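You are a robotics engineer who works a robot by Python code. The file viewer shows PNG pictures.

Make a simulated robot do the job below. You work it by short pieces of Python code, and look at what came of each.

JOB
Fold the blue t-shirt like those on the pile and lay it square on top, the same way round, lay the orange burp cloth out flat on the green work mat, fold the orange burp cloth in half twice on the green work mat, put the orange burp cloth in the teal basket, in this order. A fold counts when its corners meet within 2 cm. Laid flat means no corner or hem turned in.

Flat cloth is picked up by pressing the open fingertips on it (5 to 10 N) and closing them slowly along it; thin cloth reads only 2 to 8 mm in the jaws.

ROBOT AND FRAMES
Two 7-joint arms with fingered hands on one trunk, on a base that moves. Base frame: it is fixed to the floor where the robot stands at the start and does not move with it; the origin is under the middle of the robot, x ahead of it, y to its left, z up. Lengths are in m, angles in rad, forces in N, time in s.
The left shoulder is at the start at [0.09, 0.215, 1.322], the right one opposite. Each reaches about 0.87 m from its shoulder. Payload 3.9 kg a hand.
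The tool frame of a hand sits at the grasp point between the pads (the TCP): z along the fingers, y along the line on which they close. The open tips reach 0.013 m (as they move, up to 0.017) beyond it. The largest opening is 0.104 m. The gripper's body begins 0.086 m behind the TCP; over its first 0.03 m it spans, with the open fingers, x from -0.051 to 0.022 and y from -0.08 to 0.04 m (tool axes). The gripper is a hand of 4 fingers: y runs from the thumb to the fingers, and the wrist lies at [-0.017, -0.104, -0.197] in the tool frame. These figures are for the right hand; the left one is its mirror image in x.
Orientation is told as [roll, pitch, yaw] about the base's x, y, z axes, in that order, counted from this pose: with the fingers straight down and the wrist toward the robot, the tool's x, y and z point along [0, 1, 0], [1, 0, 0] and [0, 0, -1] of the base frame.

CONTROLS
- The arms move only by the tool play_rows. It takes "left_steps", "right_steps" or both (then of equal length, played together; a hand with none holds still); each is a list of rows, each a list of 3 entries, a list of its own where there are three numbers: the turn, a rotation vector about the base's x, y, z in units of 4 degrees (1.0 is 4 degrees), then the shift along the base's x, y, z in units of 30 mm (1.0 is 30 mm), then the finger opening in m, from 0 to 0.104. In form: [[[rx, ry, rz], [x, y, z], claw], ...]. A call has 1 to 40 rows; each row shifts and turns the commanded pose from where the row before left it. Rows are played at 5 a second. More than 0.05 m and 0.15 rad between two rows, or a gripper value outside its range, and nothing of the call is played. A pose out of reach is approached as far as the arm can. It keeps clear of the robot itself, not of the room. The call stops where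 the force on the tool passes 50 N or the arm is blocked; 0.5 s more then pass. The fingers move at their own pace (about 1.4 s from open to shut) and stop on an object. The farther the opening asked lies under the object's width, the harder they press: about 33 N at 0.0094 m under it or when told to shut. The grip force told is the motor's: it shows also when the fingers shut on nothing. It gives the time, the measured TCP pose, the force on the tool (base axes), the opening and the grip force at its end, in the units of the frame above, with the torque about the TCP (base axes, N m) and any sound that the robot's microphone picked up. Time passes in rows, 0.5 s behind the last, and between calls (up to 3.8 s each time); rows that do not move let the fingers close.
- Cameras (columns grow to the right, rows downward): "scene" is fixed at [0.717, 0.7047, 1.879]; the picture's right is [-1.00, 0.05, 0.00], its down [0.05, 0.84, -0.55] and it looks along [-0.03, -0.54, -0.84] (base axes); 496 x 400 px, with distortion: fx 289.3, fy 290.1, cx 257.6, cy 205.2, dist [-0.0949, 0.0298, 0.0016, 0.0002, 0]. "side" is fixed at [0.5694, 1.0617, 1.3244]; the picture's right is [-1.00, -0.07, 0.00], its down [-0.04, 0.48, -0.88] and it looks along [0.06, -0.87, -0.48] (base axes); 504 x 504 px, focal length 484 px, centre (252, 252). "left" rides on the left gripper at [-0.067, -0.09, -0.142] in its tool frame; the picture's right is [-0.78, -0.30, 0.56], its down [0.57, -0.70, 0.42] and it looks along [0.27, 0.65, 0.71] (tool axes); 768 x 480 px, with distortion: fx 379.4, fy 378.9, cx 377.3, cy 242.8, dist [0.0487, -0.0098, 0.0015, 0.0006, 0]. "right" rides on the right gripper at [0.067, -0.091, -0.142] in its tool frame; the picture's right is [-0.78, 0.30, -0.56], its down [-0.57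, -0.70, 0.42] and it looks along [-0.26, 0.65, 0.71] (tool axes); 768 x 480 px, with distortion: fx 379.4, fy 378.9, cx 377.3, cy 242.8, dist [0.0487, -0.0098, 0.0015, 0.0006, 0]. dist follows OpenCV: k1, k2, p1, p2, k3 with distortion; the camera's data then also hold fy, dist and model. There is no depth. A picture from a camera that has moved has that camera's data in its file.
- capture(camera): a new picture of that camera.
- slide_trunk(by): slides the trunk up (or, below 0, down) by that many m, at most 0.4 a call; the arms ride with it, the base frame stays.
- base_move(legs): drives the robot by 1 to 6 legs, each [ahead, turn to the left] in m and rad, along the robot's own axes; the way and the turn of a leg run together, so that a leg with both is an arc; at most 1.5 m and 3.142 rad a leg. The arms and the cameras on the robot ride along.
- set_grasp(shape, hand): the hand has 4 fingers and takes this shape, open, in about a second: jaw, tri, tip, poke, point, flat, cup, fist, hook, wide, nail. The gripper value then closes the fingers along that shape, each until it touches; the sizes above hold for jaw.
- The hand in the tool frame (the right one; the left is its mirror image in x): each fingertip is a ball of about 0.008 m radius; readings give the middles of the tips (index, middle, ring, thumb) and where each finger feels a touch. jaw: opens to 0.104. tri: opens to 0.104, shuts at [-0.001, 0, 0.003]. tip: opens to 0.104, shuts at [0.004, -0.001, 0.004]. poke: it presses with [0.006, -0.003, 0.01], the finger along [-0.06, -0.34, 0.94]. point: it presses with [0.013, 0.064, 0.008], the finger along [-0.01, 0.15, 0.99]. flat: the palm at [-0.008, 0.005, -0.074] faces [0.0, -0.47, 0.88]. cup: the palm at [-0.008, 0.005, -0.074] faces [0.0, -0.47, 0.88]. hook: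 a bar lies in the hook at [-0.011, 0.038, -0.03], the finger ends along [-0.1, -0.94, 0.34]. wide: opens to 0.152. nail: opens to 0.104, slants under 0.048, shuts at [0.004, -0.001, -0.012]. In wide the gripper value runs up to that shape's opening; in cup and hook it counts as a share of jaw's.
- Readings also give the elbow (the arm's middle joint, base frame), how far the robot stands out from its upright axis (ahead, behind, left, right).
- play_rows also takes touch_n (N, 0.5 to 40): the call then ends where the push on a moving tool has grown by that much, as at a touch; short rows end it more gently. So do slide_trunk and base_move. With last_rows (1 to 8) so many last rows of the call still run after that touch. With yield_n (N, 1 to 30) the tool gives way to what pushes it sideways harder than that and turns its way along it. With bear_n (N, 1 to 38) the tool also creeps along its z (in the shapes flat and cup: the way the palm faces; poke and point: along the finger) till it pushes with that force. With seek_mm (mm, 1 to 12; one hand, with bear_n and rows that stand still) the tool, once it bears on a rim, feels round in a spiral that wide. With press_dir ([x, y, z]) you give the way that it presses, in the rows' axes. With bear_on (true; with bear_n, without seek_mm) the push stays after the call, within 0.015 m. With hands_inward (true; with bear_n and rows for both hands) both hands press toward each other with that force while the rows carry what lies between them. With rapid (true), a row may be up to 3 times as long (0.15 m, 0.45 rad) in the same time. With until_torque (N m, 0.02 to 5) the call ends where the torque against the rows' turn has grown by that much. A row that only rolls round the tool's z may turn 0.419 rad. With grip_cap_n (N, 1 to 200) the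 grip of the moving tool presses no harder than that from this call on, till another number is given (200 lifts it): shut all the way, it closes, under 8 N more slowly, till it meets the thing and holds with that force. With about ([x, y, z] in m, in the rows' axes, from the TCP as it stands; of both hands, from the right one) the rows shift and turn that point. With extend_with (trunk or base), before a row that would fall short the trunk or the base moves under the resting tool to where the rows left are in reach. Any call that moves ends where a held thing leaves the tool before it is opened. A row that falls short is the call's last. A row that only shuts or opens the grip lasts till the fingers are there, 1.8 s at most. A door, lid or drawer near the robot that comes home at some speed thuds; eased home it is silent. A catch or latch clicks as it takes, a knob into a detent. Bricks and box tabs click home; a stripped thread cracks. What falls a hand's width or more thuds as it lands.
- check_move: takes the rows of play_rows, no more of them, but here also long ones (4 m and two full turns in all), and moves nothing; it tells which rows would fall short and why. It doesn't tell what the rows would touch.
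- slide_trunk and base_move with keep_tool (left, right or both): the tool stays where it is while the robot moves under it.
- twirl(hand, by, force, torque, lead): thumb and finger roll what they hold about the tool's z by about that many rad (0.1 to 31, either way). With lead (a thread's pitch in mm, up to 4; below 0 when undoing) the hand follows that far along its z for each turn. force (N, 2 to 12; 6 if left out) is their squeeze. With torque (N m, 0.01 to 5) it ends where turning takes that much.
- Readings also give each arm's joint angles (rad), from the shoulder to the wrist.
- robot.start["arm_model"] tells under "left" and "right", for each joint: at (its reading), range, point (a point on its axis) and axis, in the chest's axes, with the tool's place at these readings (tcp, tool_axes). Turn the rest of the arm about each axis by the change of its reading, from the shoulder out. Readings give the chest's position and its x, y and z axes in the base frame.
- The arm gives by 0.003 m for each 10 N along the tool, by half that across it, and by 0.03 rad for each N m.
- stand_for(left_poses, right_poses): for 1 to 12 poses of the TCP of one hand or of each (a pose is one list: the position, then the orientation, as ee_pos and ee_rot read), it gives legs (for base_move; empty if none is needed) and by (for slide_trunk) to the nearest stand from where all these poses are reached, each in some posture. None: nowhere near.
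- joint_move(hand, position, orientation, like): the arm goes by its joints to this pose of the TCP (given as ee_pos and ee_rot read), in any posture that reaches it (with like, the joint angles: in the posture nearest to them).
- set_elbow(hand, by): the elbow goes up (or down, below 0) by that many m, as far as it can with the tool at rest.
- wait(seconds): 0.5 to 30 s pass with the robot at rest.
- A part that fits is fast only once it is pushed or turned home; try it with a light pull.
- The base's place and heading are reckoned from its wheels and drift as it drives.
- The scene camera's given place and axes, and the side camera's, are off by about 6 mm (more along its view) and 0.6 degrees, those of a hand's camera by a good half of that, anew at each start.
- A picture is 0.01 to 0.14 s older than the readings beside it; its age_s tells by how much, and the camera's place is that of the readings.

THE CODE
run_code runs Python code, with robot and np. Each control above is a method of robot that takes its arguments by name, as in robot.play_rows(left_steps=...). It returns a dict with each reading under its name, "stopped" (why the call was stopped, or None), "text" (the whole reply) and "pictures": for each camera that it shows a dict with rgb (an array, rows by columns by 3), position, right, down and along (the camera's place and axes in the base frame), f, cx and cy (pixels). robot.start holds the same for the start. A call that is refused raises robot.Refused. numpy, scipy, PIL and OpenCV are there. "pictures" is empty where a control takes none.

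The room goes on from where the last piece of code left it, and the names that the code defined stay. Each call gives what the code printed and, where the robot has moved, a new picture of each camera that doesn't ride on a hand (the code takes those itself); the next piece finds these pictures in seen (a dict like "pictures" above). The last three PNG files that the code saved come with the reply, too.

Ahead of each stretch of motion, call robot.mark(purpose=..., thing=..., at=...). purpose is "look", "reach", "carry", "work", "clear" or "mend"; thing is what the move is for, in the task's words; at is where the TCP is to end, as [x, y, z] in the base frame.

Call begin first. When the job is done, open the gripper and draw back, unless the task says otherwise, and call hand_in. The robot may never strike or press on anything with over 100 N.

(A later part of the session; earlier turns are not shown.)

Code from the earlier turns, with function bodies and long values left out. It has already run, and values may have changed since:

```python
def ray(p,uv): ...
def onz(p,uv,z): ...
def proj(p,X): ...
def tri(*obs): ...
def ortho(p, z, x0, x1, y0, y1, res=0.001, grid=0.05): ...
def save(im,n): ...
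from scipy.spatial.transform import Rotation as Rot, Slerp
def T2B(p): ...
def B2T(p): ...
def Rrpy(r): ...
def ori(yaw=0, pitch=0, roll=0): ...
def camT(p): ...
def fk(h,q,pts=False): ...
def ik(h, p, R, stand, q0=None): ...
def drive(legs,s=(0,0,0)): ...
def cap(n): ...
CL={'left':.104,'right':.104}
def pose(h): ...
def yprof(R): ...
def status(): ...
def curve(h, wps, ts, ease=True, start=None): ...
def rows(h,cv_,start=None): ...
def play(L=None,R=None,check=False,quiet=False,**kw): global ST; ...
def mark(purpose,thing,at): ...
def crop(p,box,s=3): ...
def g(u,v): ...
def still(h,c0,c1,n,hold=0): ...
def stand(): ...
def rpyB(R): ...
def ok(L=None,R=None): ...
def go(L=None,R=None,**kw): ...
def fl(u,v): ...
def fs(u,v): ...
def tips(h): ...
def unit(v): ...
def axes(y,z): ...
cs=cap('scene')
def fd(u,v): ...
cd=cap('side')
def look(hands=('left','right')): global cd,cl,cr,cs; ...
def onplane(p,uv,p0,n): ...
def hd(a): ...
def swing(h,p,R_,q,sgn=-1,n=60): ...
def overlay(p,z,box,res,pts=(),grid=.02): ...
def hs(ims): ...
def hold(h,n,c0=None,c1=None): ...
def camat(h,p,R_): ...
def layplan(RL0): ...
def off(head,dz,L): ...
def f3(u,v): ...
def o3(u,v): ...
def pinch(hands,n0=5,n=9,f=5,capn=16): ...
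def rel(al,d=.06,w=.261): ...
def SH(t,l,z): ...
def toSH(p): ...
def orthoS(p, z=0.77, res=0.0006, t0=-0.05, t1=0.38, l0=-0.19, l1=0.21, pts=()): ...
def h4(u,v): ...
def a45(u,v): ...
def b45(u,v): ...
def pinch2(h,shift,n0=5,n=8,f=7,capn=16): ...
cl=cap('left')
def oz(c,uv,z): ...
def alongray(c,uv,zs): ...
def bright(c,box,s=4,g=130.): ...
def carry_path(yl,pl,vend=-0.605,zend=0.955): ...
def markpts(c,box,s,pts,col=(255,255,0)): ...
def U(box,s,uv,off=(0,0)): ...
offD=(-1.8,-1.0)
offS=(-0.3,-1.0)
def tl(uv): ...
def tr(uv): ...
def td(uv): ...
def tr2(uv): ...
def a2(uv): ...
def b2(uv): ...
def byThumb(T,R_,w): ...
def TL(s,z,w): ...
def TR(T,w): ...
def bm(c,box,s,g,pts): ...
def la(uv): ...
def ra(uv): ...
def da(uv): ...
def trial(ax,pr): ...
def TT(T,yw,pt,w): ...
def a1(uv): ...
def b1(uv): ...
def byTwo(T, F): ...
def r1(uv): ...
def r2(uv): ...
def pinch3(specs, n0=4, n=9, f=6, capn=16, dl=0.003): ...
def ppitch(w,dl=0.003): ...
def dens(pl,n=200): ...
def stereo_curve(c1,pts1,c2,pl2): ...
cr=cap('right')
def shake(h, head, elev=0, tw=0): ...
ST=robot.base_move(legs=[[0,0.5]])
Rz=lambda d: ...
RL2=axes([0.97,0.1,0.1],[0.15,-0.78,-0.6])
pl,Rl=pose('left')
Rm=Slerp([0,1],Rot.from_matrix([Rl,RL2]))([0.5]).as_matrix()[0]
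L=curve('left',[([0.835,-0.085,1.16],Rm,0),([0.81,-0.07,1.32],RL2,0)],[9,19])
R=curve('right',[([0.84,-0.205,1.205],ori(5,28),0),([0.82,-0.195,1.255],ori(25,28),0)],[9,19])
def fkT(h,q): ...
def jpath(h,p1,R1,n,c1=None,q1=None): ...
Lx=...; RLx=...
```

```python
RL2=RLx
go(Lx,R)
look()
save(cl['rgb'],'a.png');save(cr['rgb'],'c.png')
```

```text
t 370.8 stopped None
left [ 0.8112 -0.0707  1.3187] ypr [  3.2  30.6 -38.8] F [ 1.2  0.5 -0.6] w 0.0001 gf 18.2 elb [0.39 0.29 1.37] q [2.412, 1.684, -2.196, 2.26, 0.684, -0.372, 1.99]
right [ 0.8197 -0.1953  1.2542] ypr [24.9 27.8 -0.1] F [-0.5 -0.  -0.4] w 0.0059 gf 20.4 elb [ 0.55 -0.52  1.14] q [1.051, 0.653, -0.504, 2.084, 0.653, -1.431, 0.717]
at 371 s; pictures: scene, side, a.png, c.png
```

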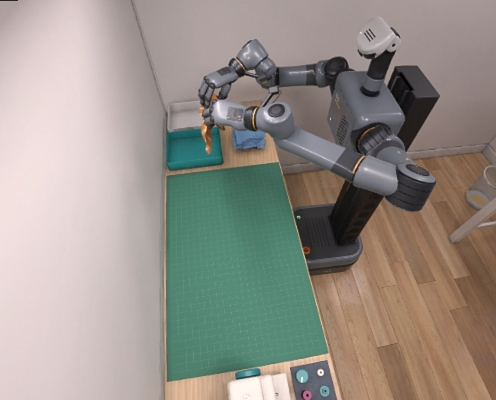

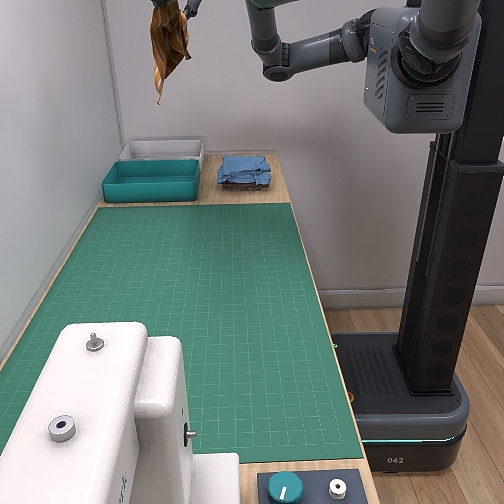

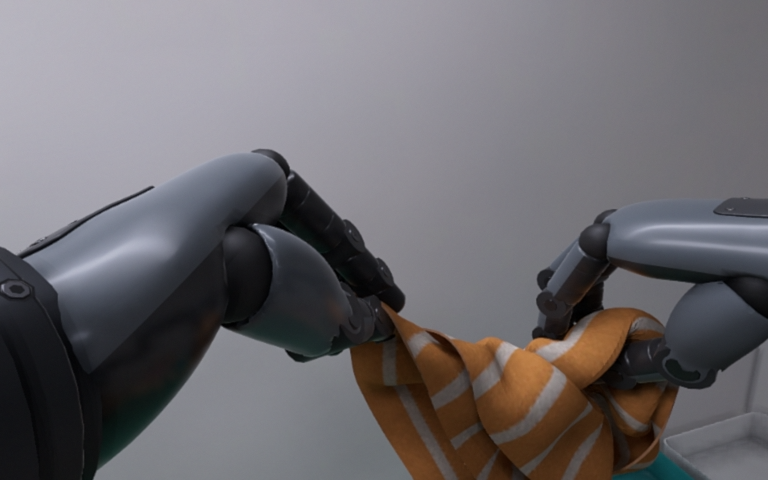

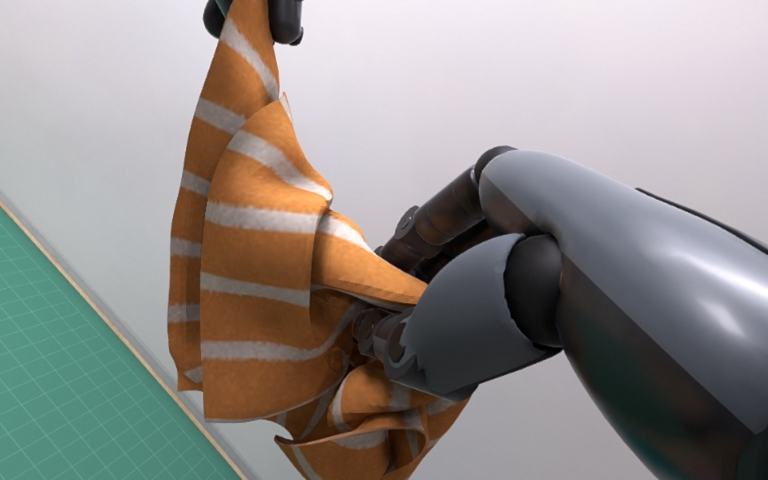

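```python
mark('clear','orange burp cloth',[0.76,-0.30,1.10])
pr,Rr=pose('right')
RR=shake('right',50,-15,20)
R=curve('right',[(pr+[0,-0.003,0.003],Rr,0.07),(pr+[-0.015,-0.05,0.035],ori(30,30),0.07),([0.76,-0.30,1.10],RR,0.06)],[4,8,23])
pl,Rl=pose('left')
L=curve('left',[(pl,Rl,0),([0.83,-0.05,1.32],Rl,0)],[6,23])
play(L,R,check=True)
print(ik('right',[0.76,-0.30,1.10],RR,stand(),np.array(ST['right_joint angles'])))
for hh in (50,70,90,110):
    print(hh,ik('right',[0.82,-0.12,0.95],shake('right',hh,0,0),stand(),np.array(ST['right_joint angles'])))
```

```text
left_steps 23 max step 0.0024633880044331135 max turn 1.619497812308175e-16
right_steps 23 max step 0.01963117262984428 max turn 0.11848894844969188
every row is in reach
left fingertips at the last pose, as now bent (base frame): [[0.833, 0.033, 1.324], [0.839, 0.047, 1.315], [0.836, 0.064, 1.306], [0.828, 0.04, 1.315]]
right fingertips at the last pose, as now bent (base frame): [[0.8, -0.215, 1.11], [0.802, -0.223, 1.092], [0.798, -0.23, 1.074], [0.784, -0.212, 1.099]]
(np.float64(0.0), array([-0.17, -0.04, -0.27,  2.41,  0.14, -0.71,  0.96]))
50 (np.float64(0.0115), array([-0.06, -0.17, -0.44,  1.52, -1.56, -0.16,  2.95]))
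70 (np.float64(0.0), array([ 0.  , -0.13, -0.39,  1.76,  0.68, -0.34,  0.8 ]))
90 (np.float64(0.0), array([ 0.59,  0.66, -1.05,  1.65,  1.05,  0.17,  1.37]))
110 (np.float64(0.0), array([ 0.45, -0.02, -0.02,  1.32,  1.51, -1.16,  0.2 ]))
at 371 s; pictures: scene, side
```

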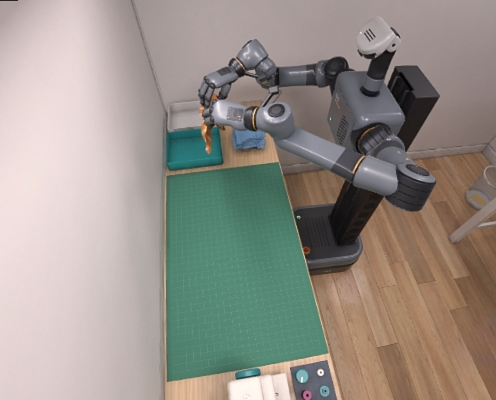

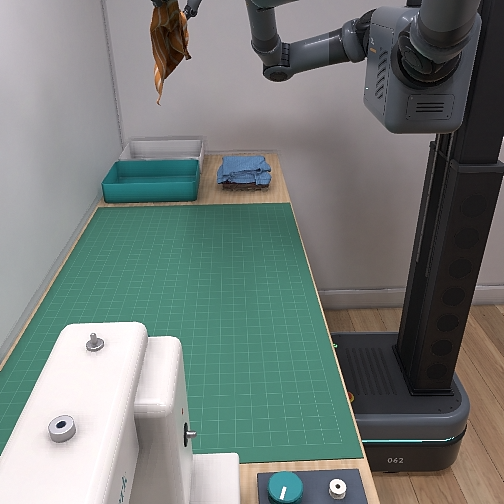

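```python
mark('clear','orange burp cloth',[0.79,-0.28,1.05])
RR=shake('right',70,-15,15)
R=curve('right',[(pr+[0,-0.003,0.003],Rr,0.07),(pr+[-0.01,-0.05,0.03],ori(30,30),0.07),([0.79,-0.28,1.05],RR,0.055)],[4,8,23])
go(R=R)
look()
save(cl['rgb'],'a.png');save(cr['rgb'],'c.png');save(crop(cd,(90,0,270,220),4.5),'b.png')
```

```text
t 377.2 stopped None
left [ 0.8113 -0.0706  1.319 ] ypr [  3.1  30.5 -38.9] F [-0.4  0.4  0.2] w 0.0001 gf 17.7 elb [0.39 0.29 1.37] q [2.412, 1.684, -2.196, 2.26, 0.684, -0.37, 1.988]
right [ 0.79   -0.28    1.0499] ypr [-16.2  14.5  74.6] F [-1.8 -0.3  0.3] w 0.0555 gf 0.1 elb [ 0.3  -0.47  0.93] q [-0.017, 0.278, -0.148, 2.206, 0.817, -0.67, 0.789]
at 378 s; pictures: scene, side, a.png, c.png, b.png
```

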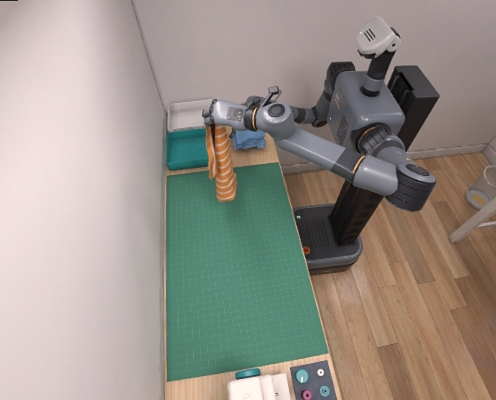

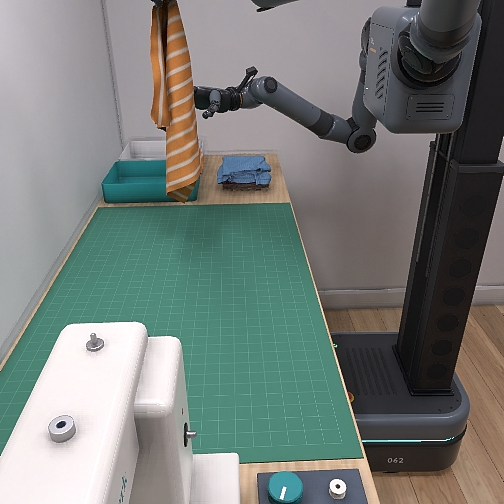

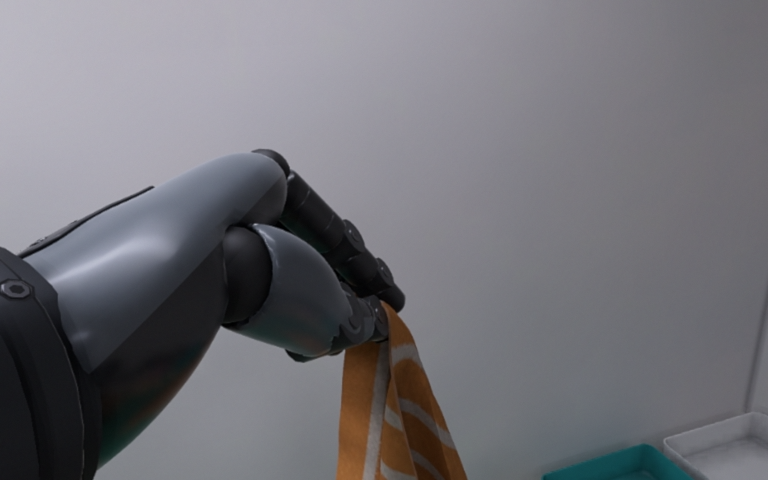

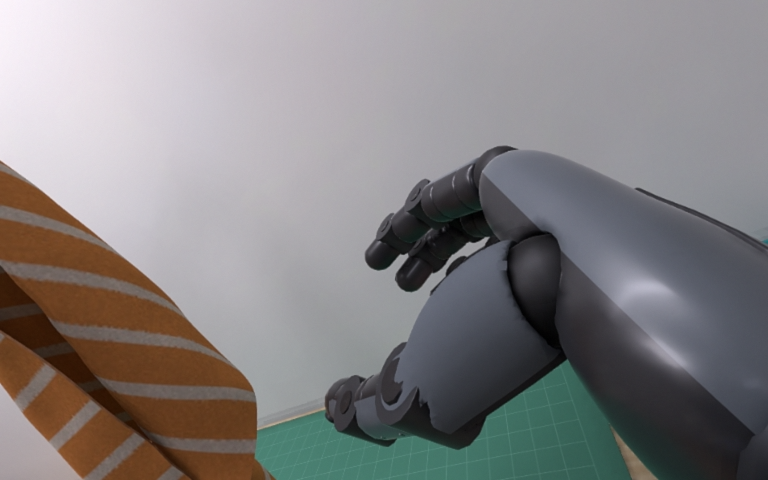

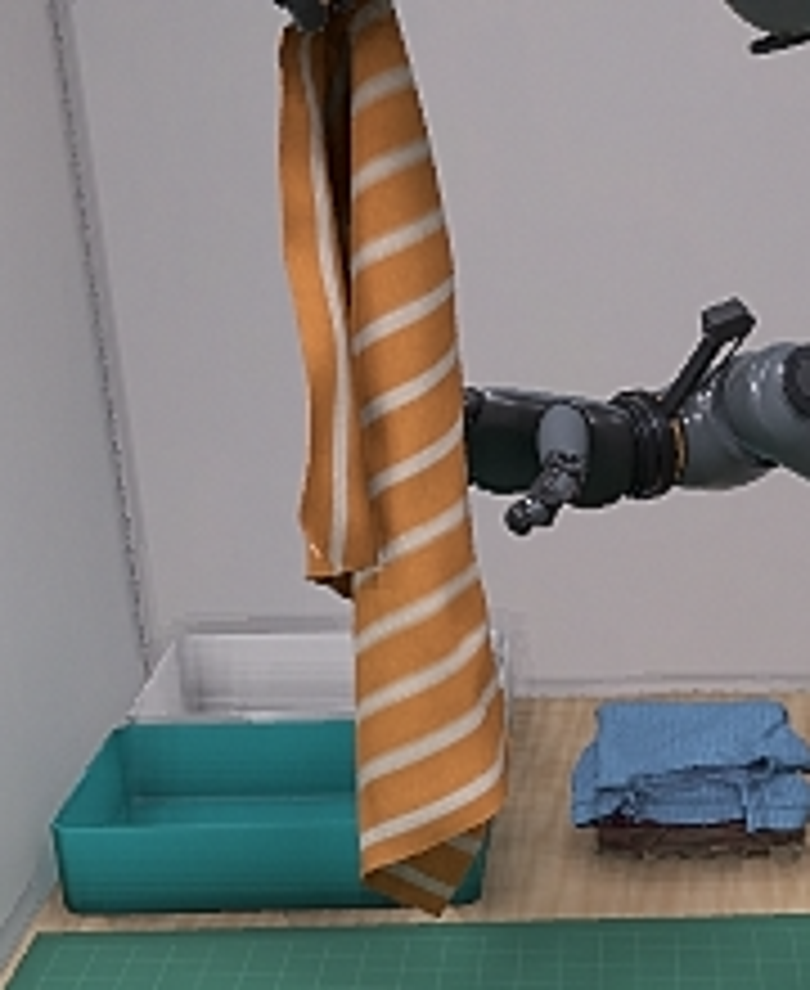

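```python
save(crop(cs,(195,115,255,210),11),'a.png');save(bright(cr,(0,140,340,480),3,190),'c.png');save(crop(cd,(145,110,215,210),10),'b.png')
bD=(90,0,270,220)
print(pose('left'))
for nm,a in [('K2',(310,578)),('low',(440,913)),('l',(362,876)),('r',(503,808))]:
    print(nm,[np.round(np.array(onplane(cd,U(bD,4.5,a,offD),[0,v_,0],[0,1,0])).ravel(),3) for v_ in (-0.03,-0.07,-0.11)])
```

```text
(array([ 0.8113, -0.0706,  1.319 ]), array([[ 0.2761,  0.8605,  0.4281],
       [ 0.7943,  0.0465, -0.6058],
       [-0.5412,  0.5073, -0.6706]]))
K2 [array([ 0.845, -0.03 ,  1.066]), array([ 0.852, -0.07 ,  1.056]), array([ 0.858, -0.11 ,  1.046])]
low [array([ 0.796, -0.03 ,  0.896]), array([ 0.8 , -0.07,  0.88]), array([ 0.805, -0.11 ,  0.863])]
l [array([ 0.833, -0.03 ,  0.917]), array([ 0.839, -0.07 ,  0.901]), array([ 0.845, -0.11 ,  0.885])]
r [array([ 0.761, -0.03 ,  0.952]), array([ 0.764, -0.07 ,  0.937]), array([ 0.768, -0.11 ,  0.923])]
at 378 s; pictures: a.png, c.png, b.png
```

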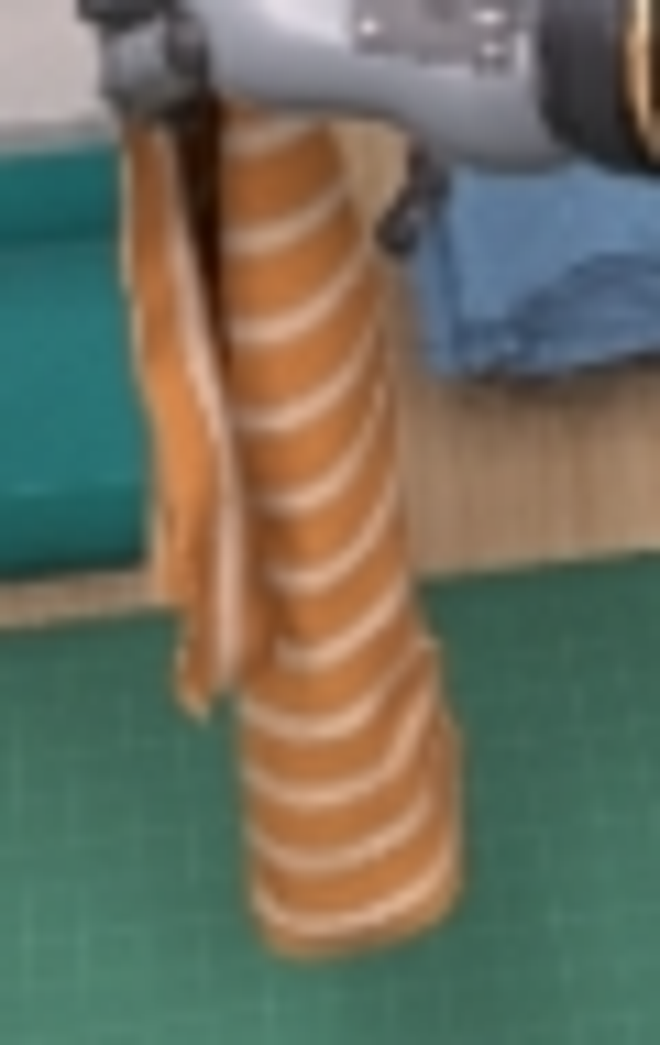

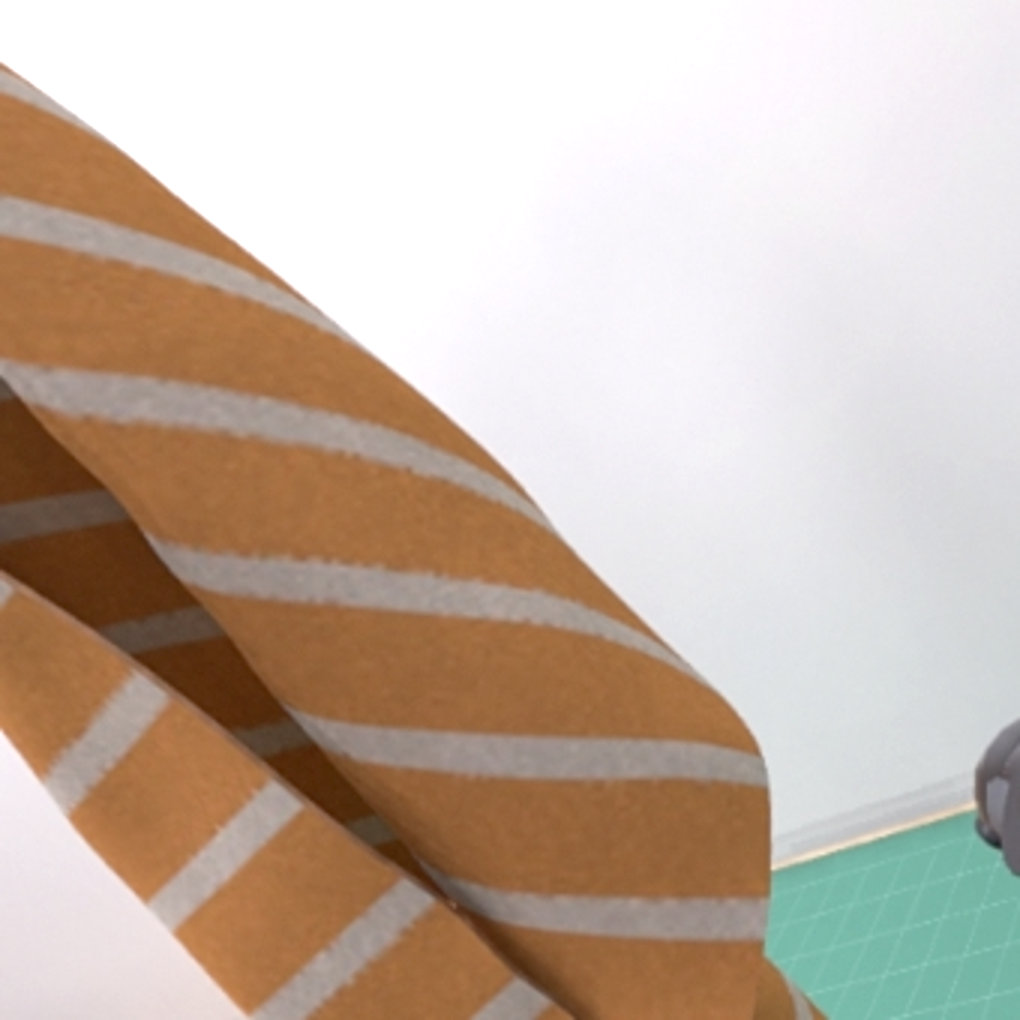

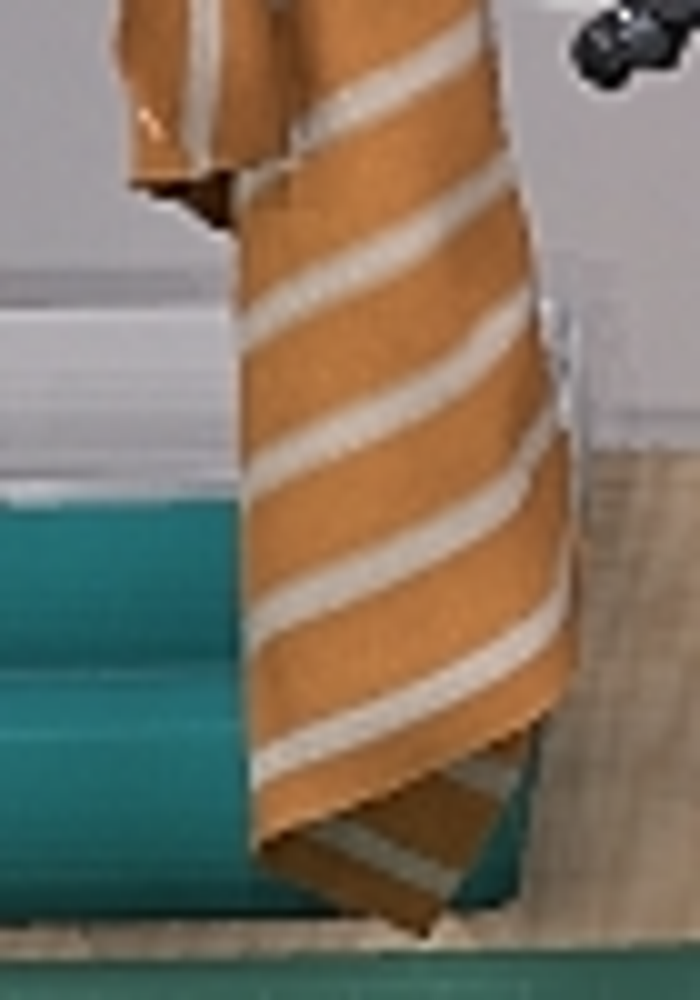

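```python
cr0=cr
mark('reach','orange burp cloth',[0.80,-0.22,0.96])
RR=shake('right',100,-15,0)
R=curve('right',[([0.80,-0.225,0.965],RR,0.05)],[8])
play(R=R,check=True)
q=camat('right',[0.80,-0.225,0.965],RR);print(proj(q,np.array([[0.775,-0.12,0.93],[0.78,-0.11,1.05]])))
print(np.array([0.80,-0.225,0.965])+RR@[-0.017,-0.104,-0.197])
```

```text
right_steps 8 max step 0.01866095927633972 max turn 0.09578079210737195
every row is in reach
right fingertips at the last pose, as now bent (base frame): [[0.852, -0.122, 0.974], [0.854, -0.127, 0.953], [0.857, -0.135, 0.933], [0.784, -0.145, 0.964]]
[[285.9274 379.5094]
 [126.9034 260.0802]]
[ 0.7314 -0.4348  0.9996]
at 379 s; pictures: scene, side
```

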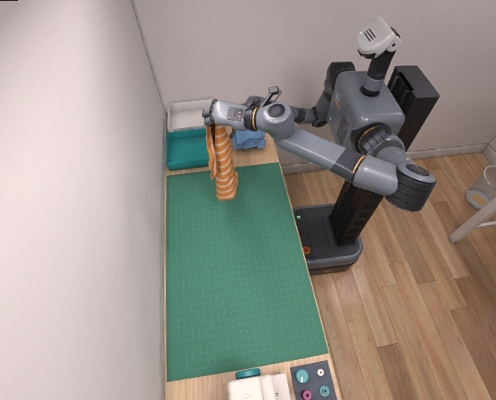

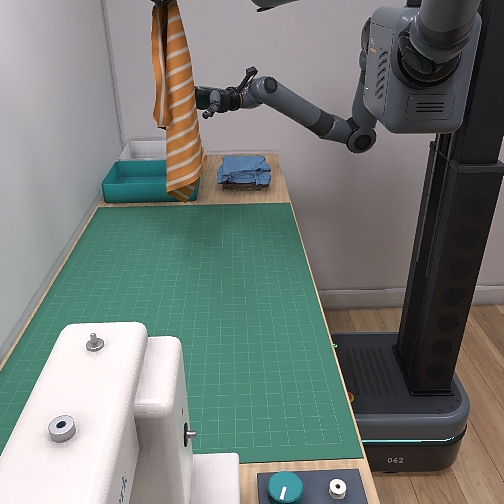

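```python
cr0=cap('right');cd0=cap('side')
go(R=R)
look()
save(cr['rgb'],'a.png');save(bright(cr,(100,200,420,480),3.3,190),'c.png');save(crop(cd,(145,110,225,210),10),'b.png')
```

```text
t 382.5 stopped None
left [ 0.8113 -0.0706  1.319 ] ypr [  3.1  30.5 -38.9] F [-0.7 -0.1 -0.4] w 0.0001 gf 18.0 elb [0.39 0.29 1.37] q [2.412, 1.684, -2.196, 2.26, 0.684, -0.37, 1.988]
right [ 0.8009 -0.2245  0.9646] ypr [10.1 -0.  75.3] F [-0.7 -0.2 -1.3] w 0.0509 gf 0.1 elb [ 0.39 -0.5   0.96] q [0.26, 0.421, -0.208, 1.772, 1.491, -0.915, 0.466]
at 383 s; pictures: scene, side, a.png, c.png, b.png
```

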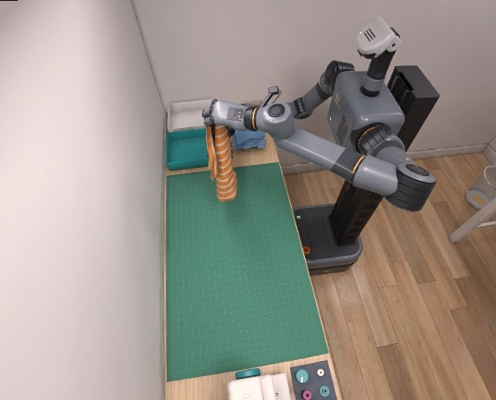

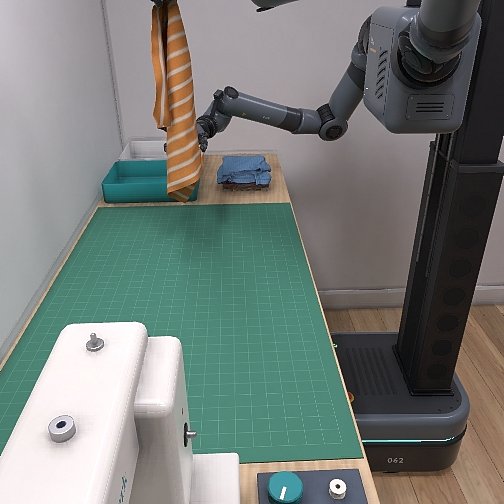

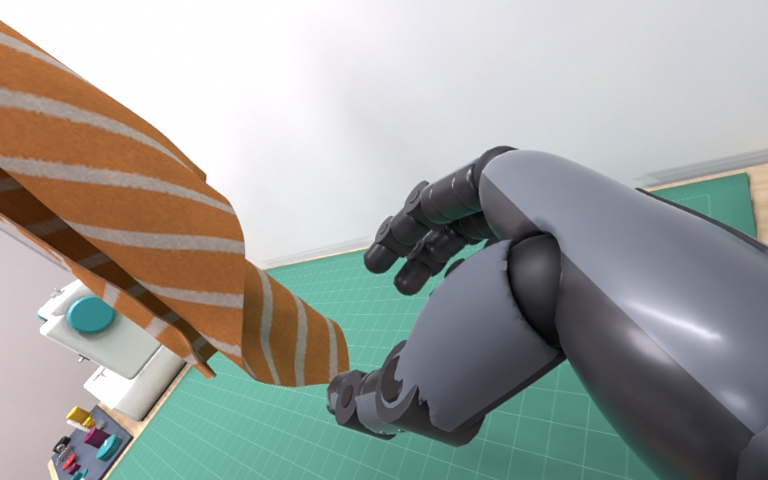

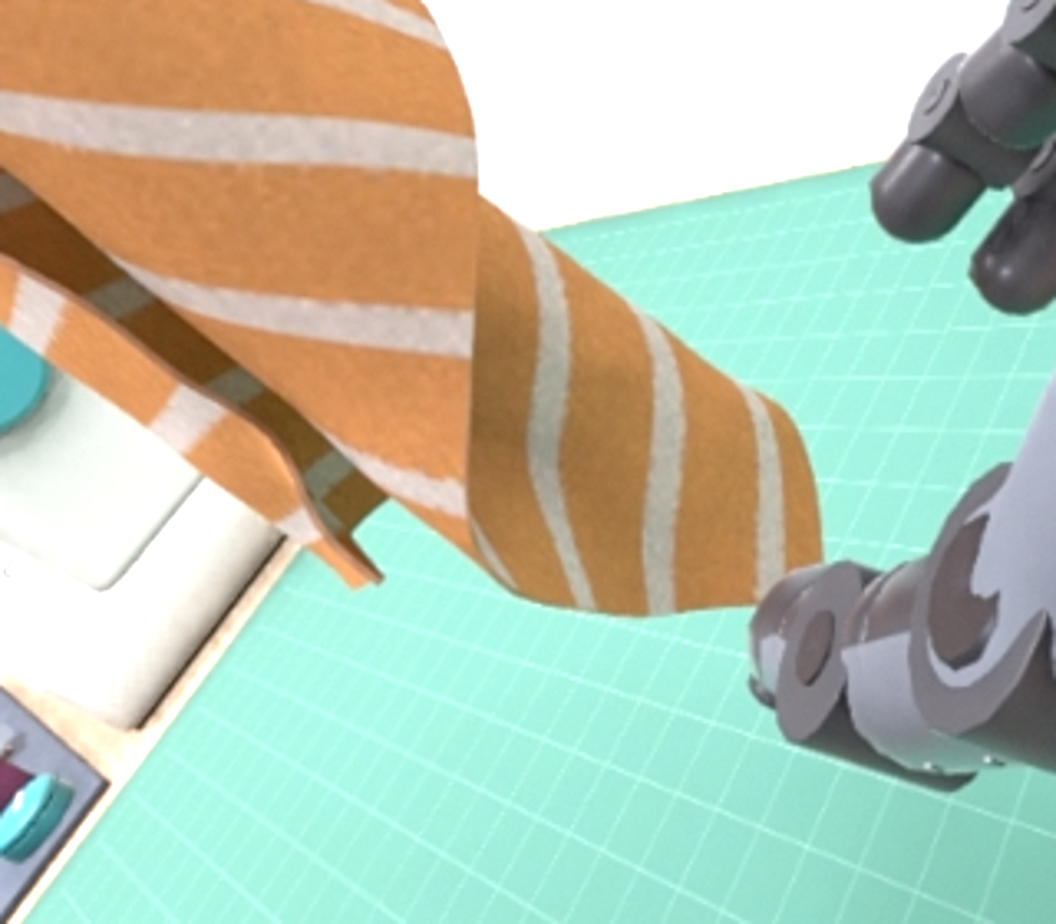

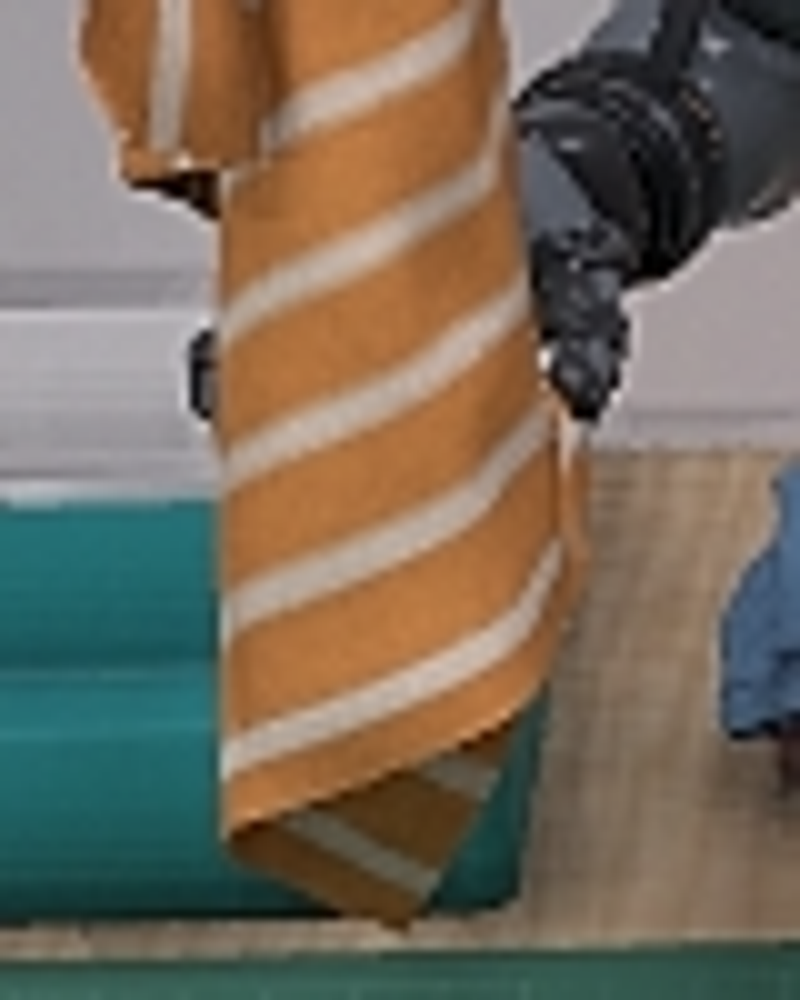

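```python
ST=robot.wait(seconds=2)
ims=[];C=[]
for i in range(3):
    c_=cap('right');d_=cap('side');C.append((c_,d_));ims.append(bright(c_,(130,280,260,400),4,190))
cr,cd=C[-1]
save(hs(ims),'a.png');save(hs([crop(d,(175,130,215,210),10) for c,d in C]),'b.png');cs=cap('scene');save(crop(cs,(205,155,250,210),14),'c.png')
print(cr['position'])
```

```text
[ 0.7329 -0.3586  1.0639]
at 385 s; pictures: scene, side, a.png, b.png, c.png
```

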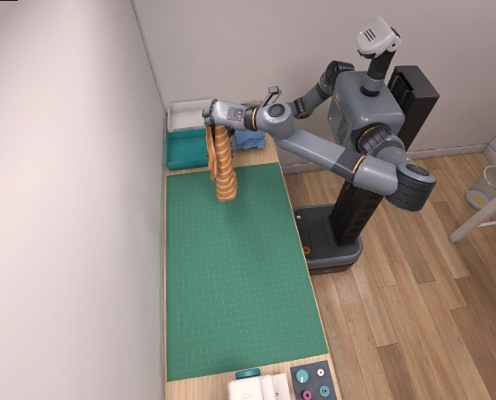

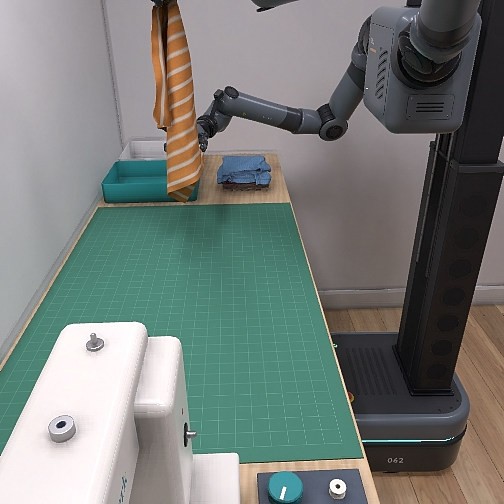

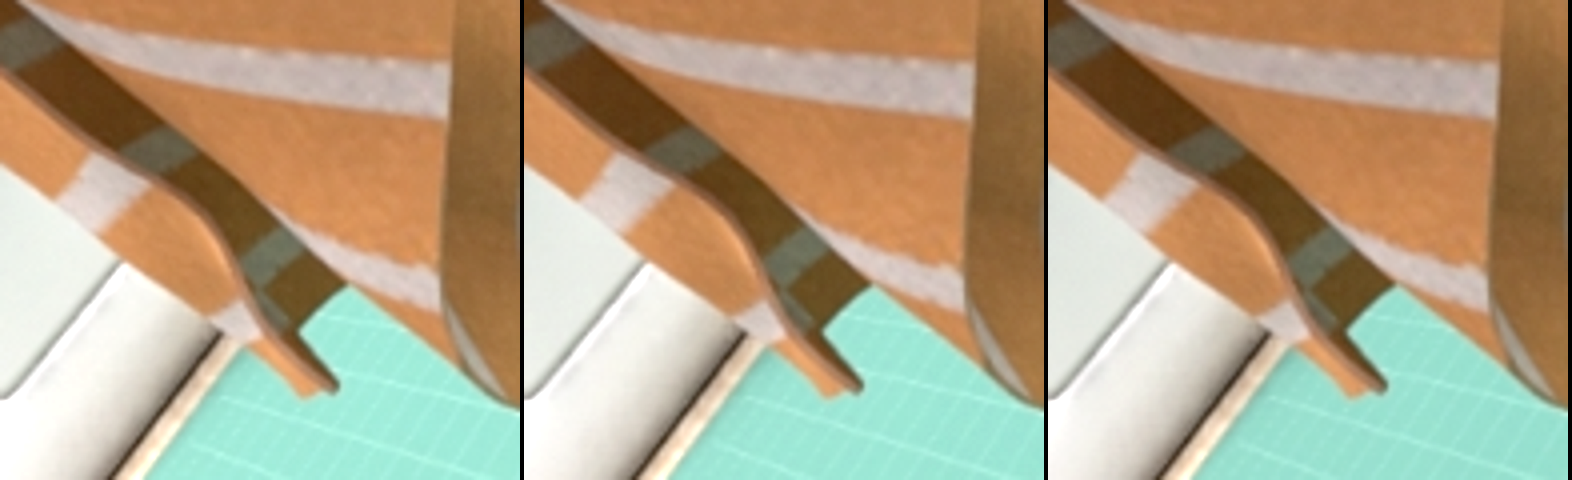

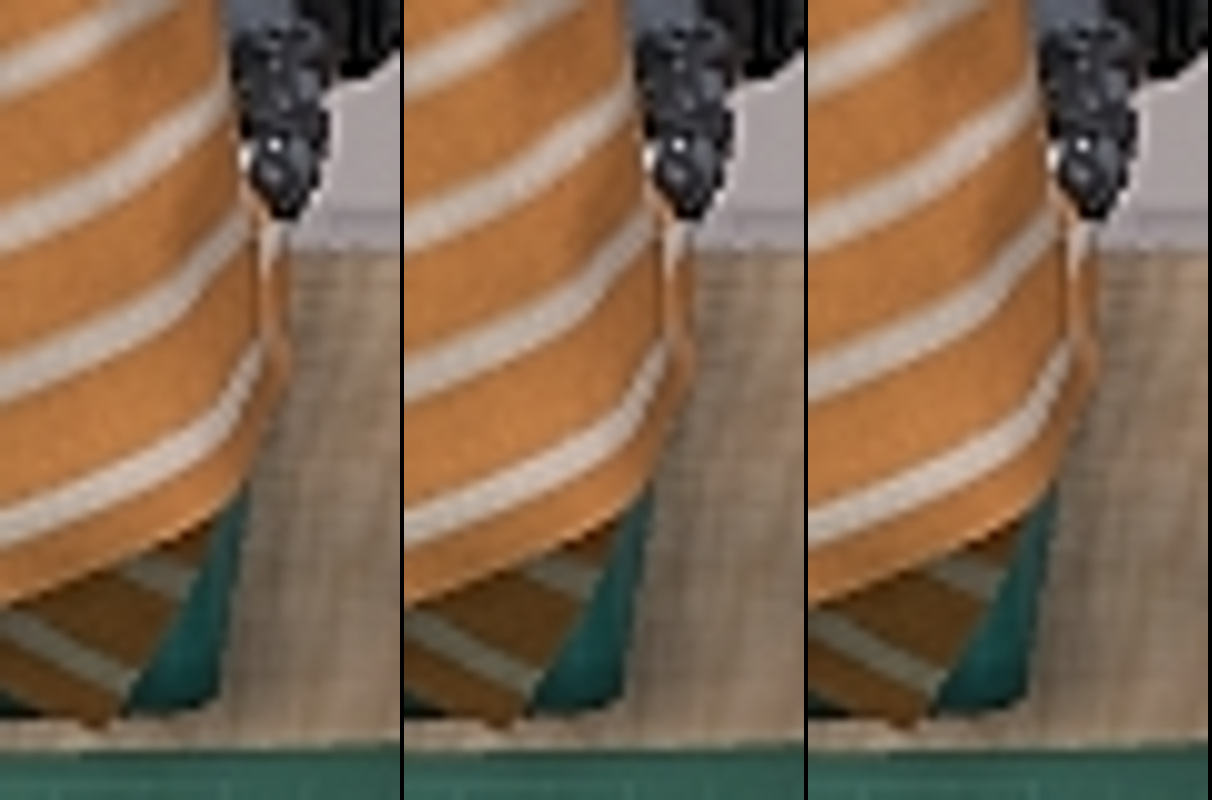

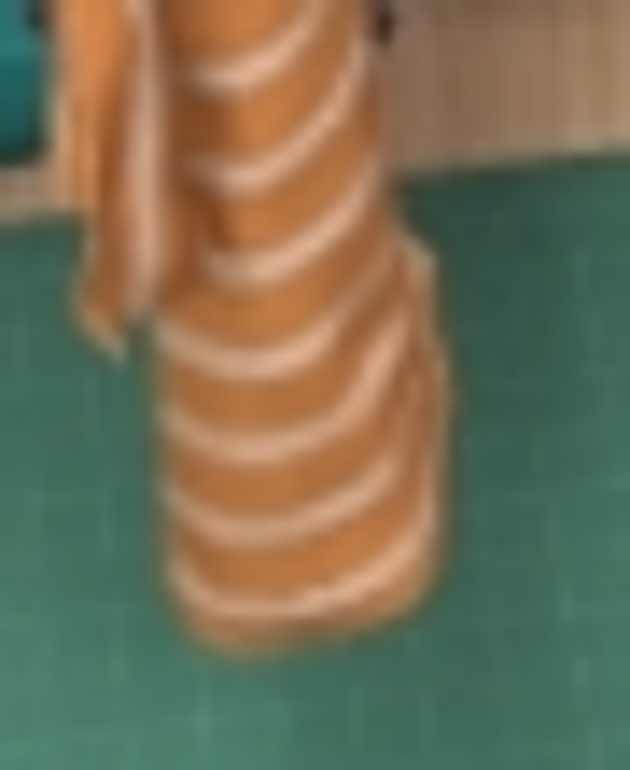

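```python
bR=(130,280,260,400);bD=(175,130,215,210);bS=(205,155,250,210)
print('s1',tri((cr,U(bR,4,(257,320))),(cd,U(bD,10,(272,240),offD))),tri((cr,U(bR,4,(257,320))),(cs,U(bS,14,(420,255),offS))))
for y_ in (300,340,380):print('D',y_,tri((cr,U(bR,4,(338,387))),(cd,U(bD,10,(280,y_),offD))))
for v_ in (-0.09,-0.11,-0.13,-0.15):
    pts=[np.array(onplane(cr,U(bR,4,a),[0,v_,0],[0,1,0])).ravel() for a in [(338,387),(257,320),(135,165)]]
    print(v_,np.round(pts,3).tolist(),[round(np.linalg.norm(x-pose('left')[0]),3) for x in pts])
save(hs([bright(cr0,(0,280,260,480),3,190),bright(cr,(0,200,260,400),3,190)]),'a.png')
```

```text
s1 (array([ 0.7605, -0.1102,  0.9844]), [array([ 2.2, -4.9]), array([1.2, 0.3])]) (array([ 0.7592, -0.1209,  0.9871]), [array([ 3.1, -4.1]), array([ 0.6, -0. ])])
D 300 (array([ 0.759 , -0.1131,  0.9691]), [array([ 2.7, -5.8]), array([1.4, 0.3])])
D 340 (array([ 0.7594, -0.1001,  0.9638]), [array([ 1.9, -4.1]), array([1. , 0.2])])
D 380 (array([ 0.7598, -0.0873,  0.9586]), [array([ 1.2, -2.6]), array([0.7, 0.2])])
-0.09 [[0.758, -0.09, 0.959], [0.76, -0.09, 0.977], [0.769, -0.09, 1.007]] [np.float64(0.364), np.float64(0.346), np.float64(0.315)]
-0.11 [[0.756, -0.11, 0.967], [0.758, -0.11, 0.984], [0.766, -0.11, 1.012]] [np.float64(0.358), np.float64(0.342), np.float64(0.313)]
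-0.13 [[0.754, -0.13, 0.975], [0.756, -0.13, 0.99], [0.763, -0.13, 1.016]] [np.float64(0.354), np.float64(0.339), np.float64(0.313)]
-0.15 [[0.752, -0.15, 0.983], [0.754, -0.15, 0.996], [0.761, -0.15, 1.02]] [np.float64(0.351), np.float64(0.337), np.float64(0.313)]
at 385 s; pictures: a.png
```

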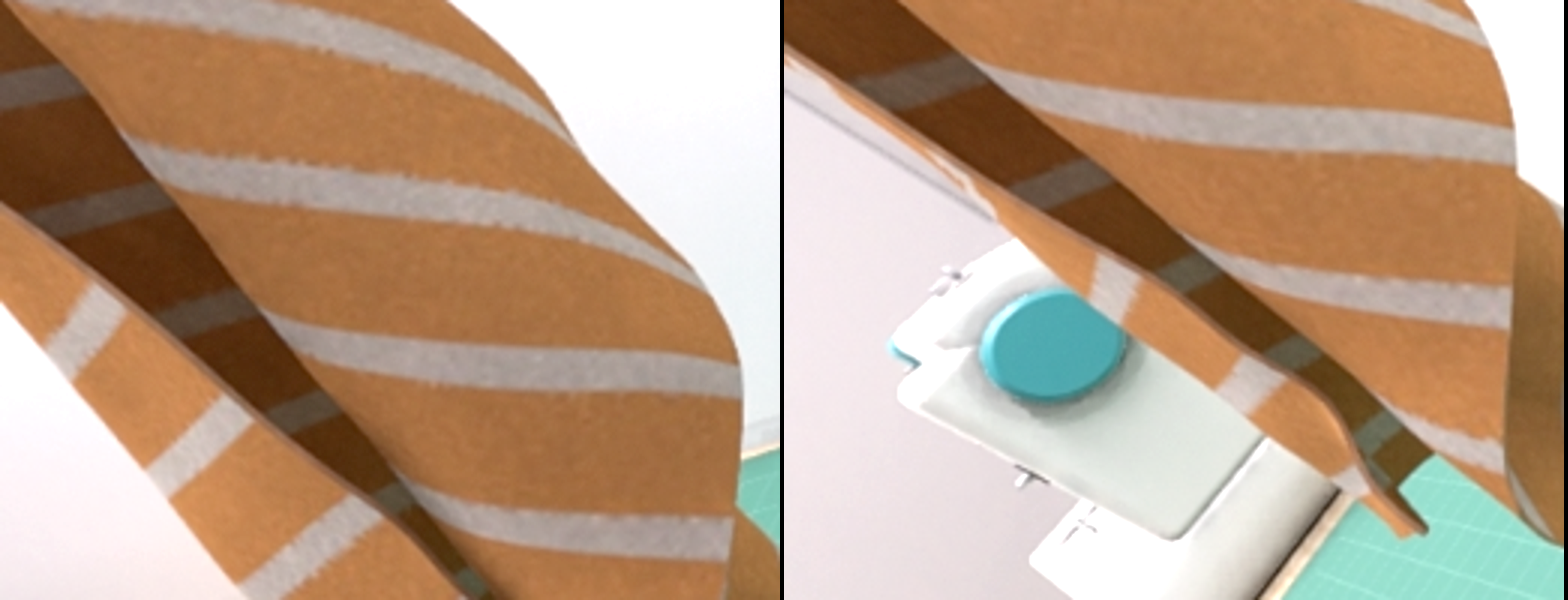

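```python
b0=(0,280,260,480);b1=(0,200,260,400)
for nm,a in [('s4',(190,182)),('s3',(338,265)),('s2',(490,365))]:
    for b in [(112,293),(237,403),(368,505)]:
        r=tri((cr,U(b1,3,a)),(cr0,U(b0,3,b)))
        if np.abs(r[1]).max()<6: print(nm,b,r)
for a,b in [((1500-784,140),(740,380)),((1505-784,305),(728,540))]:
    print(tri((cr,U(b1,3,a)),(cr0,U(b0,3,b))))
# silhouette of the other layer at the corner's height
for v_ in (-0.08,-0.10,-0.12,-0.14):
    print(v_,[np.round(np.array(onplane(cr,U(b1,3,a),[0,v_,0],[0,1,0])).ravel(),3).tolist() for a in [(600,410),(655,455),(725,505),(775,540)]])
print(ik('right',[0.757,-0.095,0.985],shake('right',88,0,0),stand(),np.array(ST['right_joint angles'])))
```

```text
s4 (237, 403) (array([ 0.7677, -0.0933,  1.0701]), [array([-1.4, -4.1]), array([0. , 4.3])])
s3 (368, 505) (array([ 0.7666, -0.1053,  1.0426]), [array([ 0. , -0.2]), array([-0.1,  0.2])])
(array([ 0.8125, -0.1472,  1.0133]), [array([0.8, 3.9]), array([-0.3, -3.6])])
(array([ 0.7909, -0.1413,  0.9914]), [array([0.9, 3. ]), array([-0.6, -3. ])])
-0.08 [[0.774, -0.08, 0.981], [0.773, -0.08, 0.964], [0.772, -0.08, 0.942], [0.772, -0.08, 0.926]]
-0.1 [[0.771, -0.1, 0.987], [0.77, -0.1, 0.971], [0.77, -0.1, 0.951], [0.769, -0.1, 0.936]]
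-0.12 [[0.768, -0.12, 0.993], [0.767, -0.12, 0.978], [0.767, -0.12, 0.96], [0.767, -0.12, 0.946]]
-0.14 [[0.765, -0.14, 0.998], [0.764, -0.14, 0.985], [0.764, -0.14, 0.968], [0.764, -0.14, 0.956]]
(np.float64(0.0), array([-0.  ,  0.01, -0.41,  1.95,  1.  , -0.62,  0.67]))
at 385 s; pictures: none, as the robot has not moved
```

```python
cr1=cr
RR=shake('right',74,-5,0);w=0.036
def byIndex(I,R_,w,h='right'): return np.array(I)-R_@np.array([0.009 if h=='right' else -0.009,w/2+0.009,0.004])
pre=byIndex([0.757,-0.155,0.992],RR,w);print(pre)
mark('reach','orange burp cloth',[0.76,-0.092,0.982])
R=curve('right',[([0.755,-0.19,0.975],shake('right',85,-10,0),0.042),(pre,RR,w)],[4,8])
go(R=R)
look()
print(tips('right'))
save(cr['rgb'],'a.png');save(bright(cr,(200,180,440,440),4,190),'c.png');save(crop(cd,(165,110,235,210),10),'b.png')
```

```text
[ 0.7297 -0.1521  0.9834]
t 386.6 stopped None
left [ 0.8114 -0.0707  1.319 ] ypr [  3.1  30.5 -38.9] F [-0.4  0.1 -0.4] w 0.0001 gf 18.4 elb [0.39 0.29 1.37] q [2.412, 1.684, -2.196, 2.26, 0.684, -0.37, 1.988]
right [ 0.7304 -0.1529  0.9828] ypr [-15.9  -0.1  84.7] F [ 0.3 -0.  -0.2] w 0.0379 gf 0.0 elb [ 0.24 -0.4   0.92] q [-0.223, 0.084, -0.511, 2.161, 0.487, -0.492, 1.037]
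[[ 0.7569 -0.1557  0.9913]
 [ 0.7565 -0.1571  0.9719]
 [ 0.7546 -0.1632  0.9509]
 [ 0.705  -0.1428  0.983 ]]
at 387 s; pictures: scene, side, a.png, c.png, b.png
```

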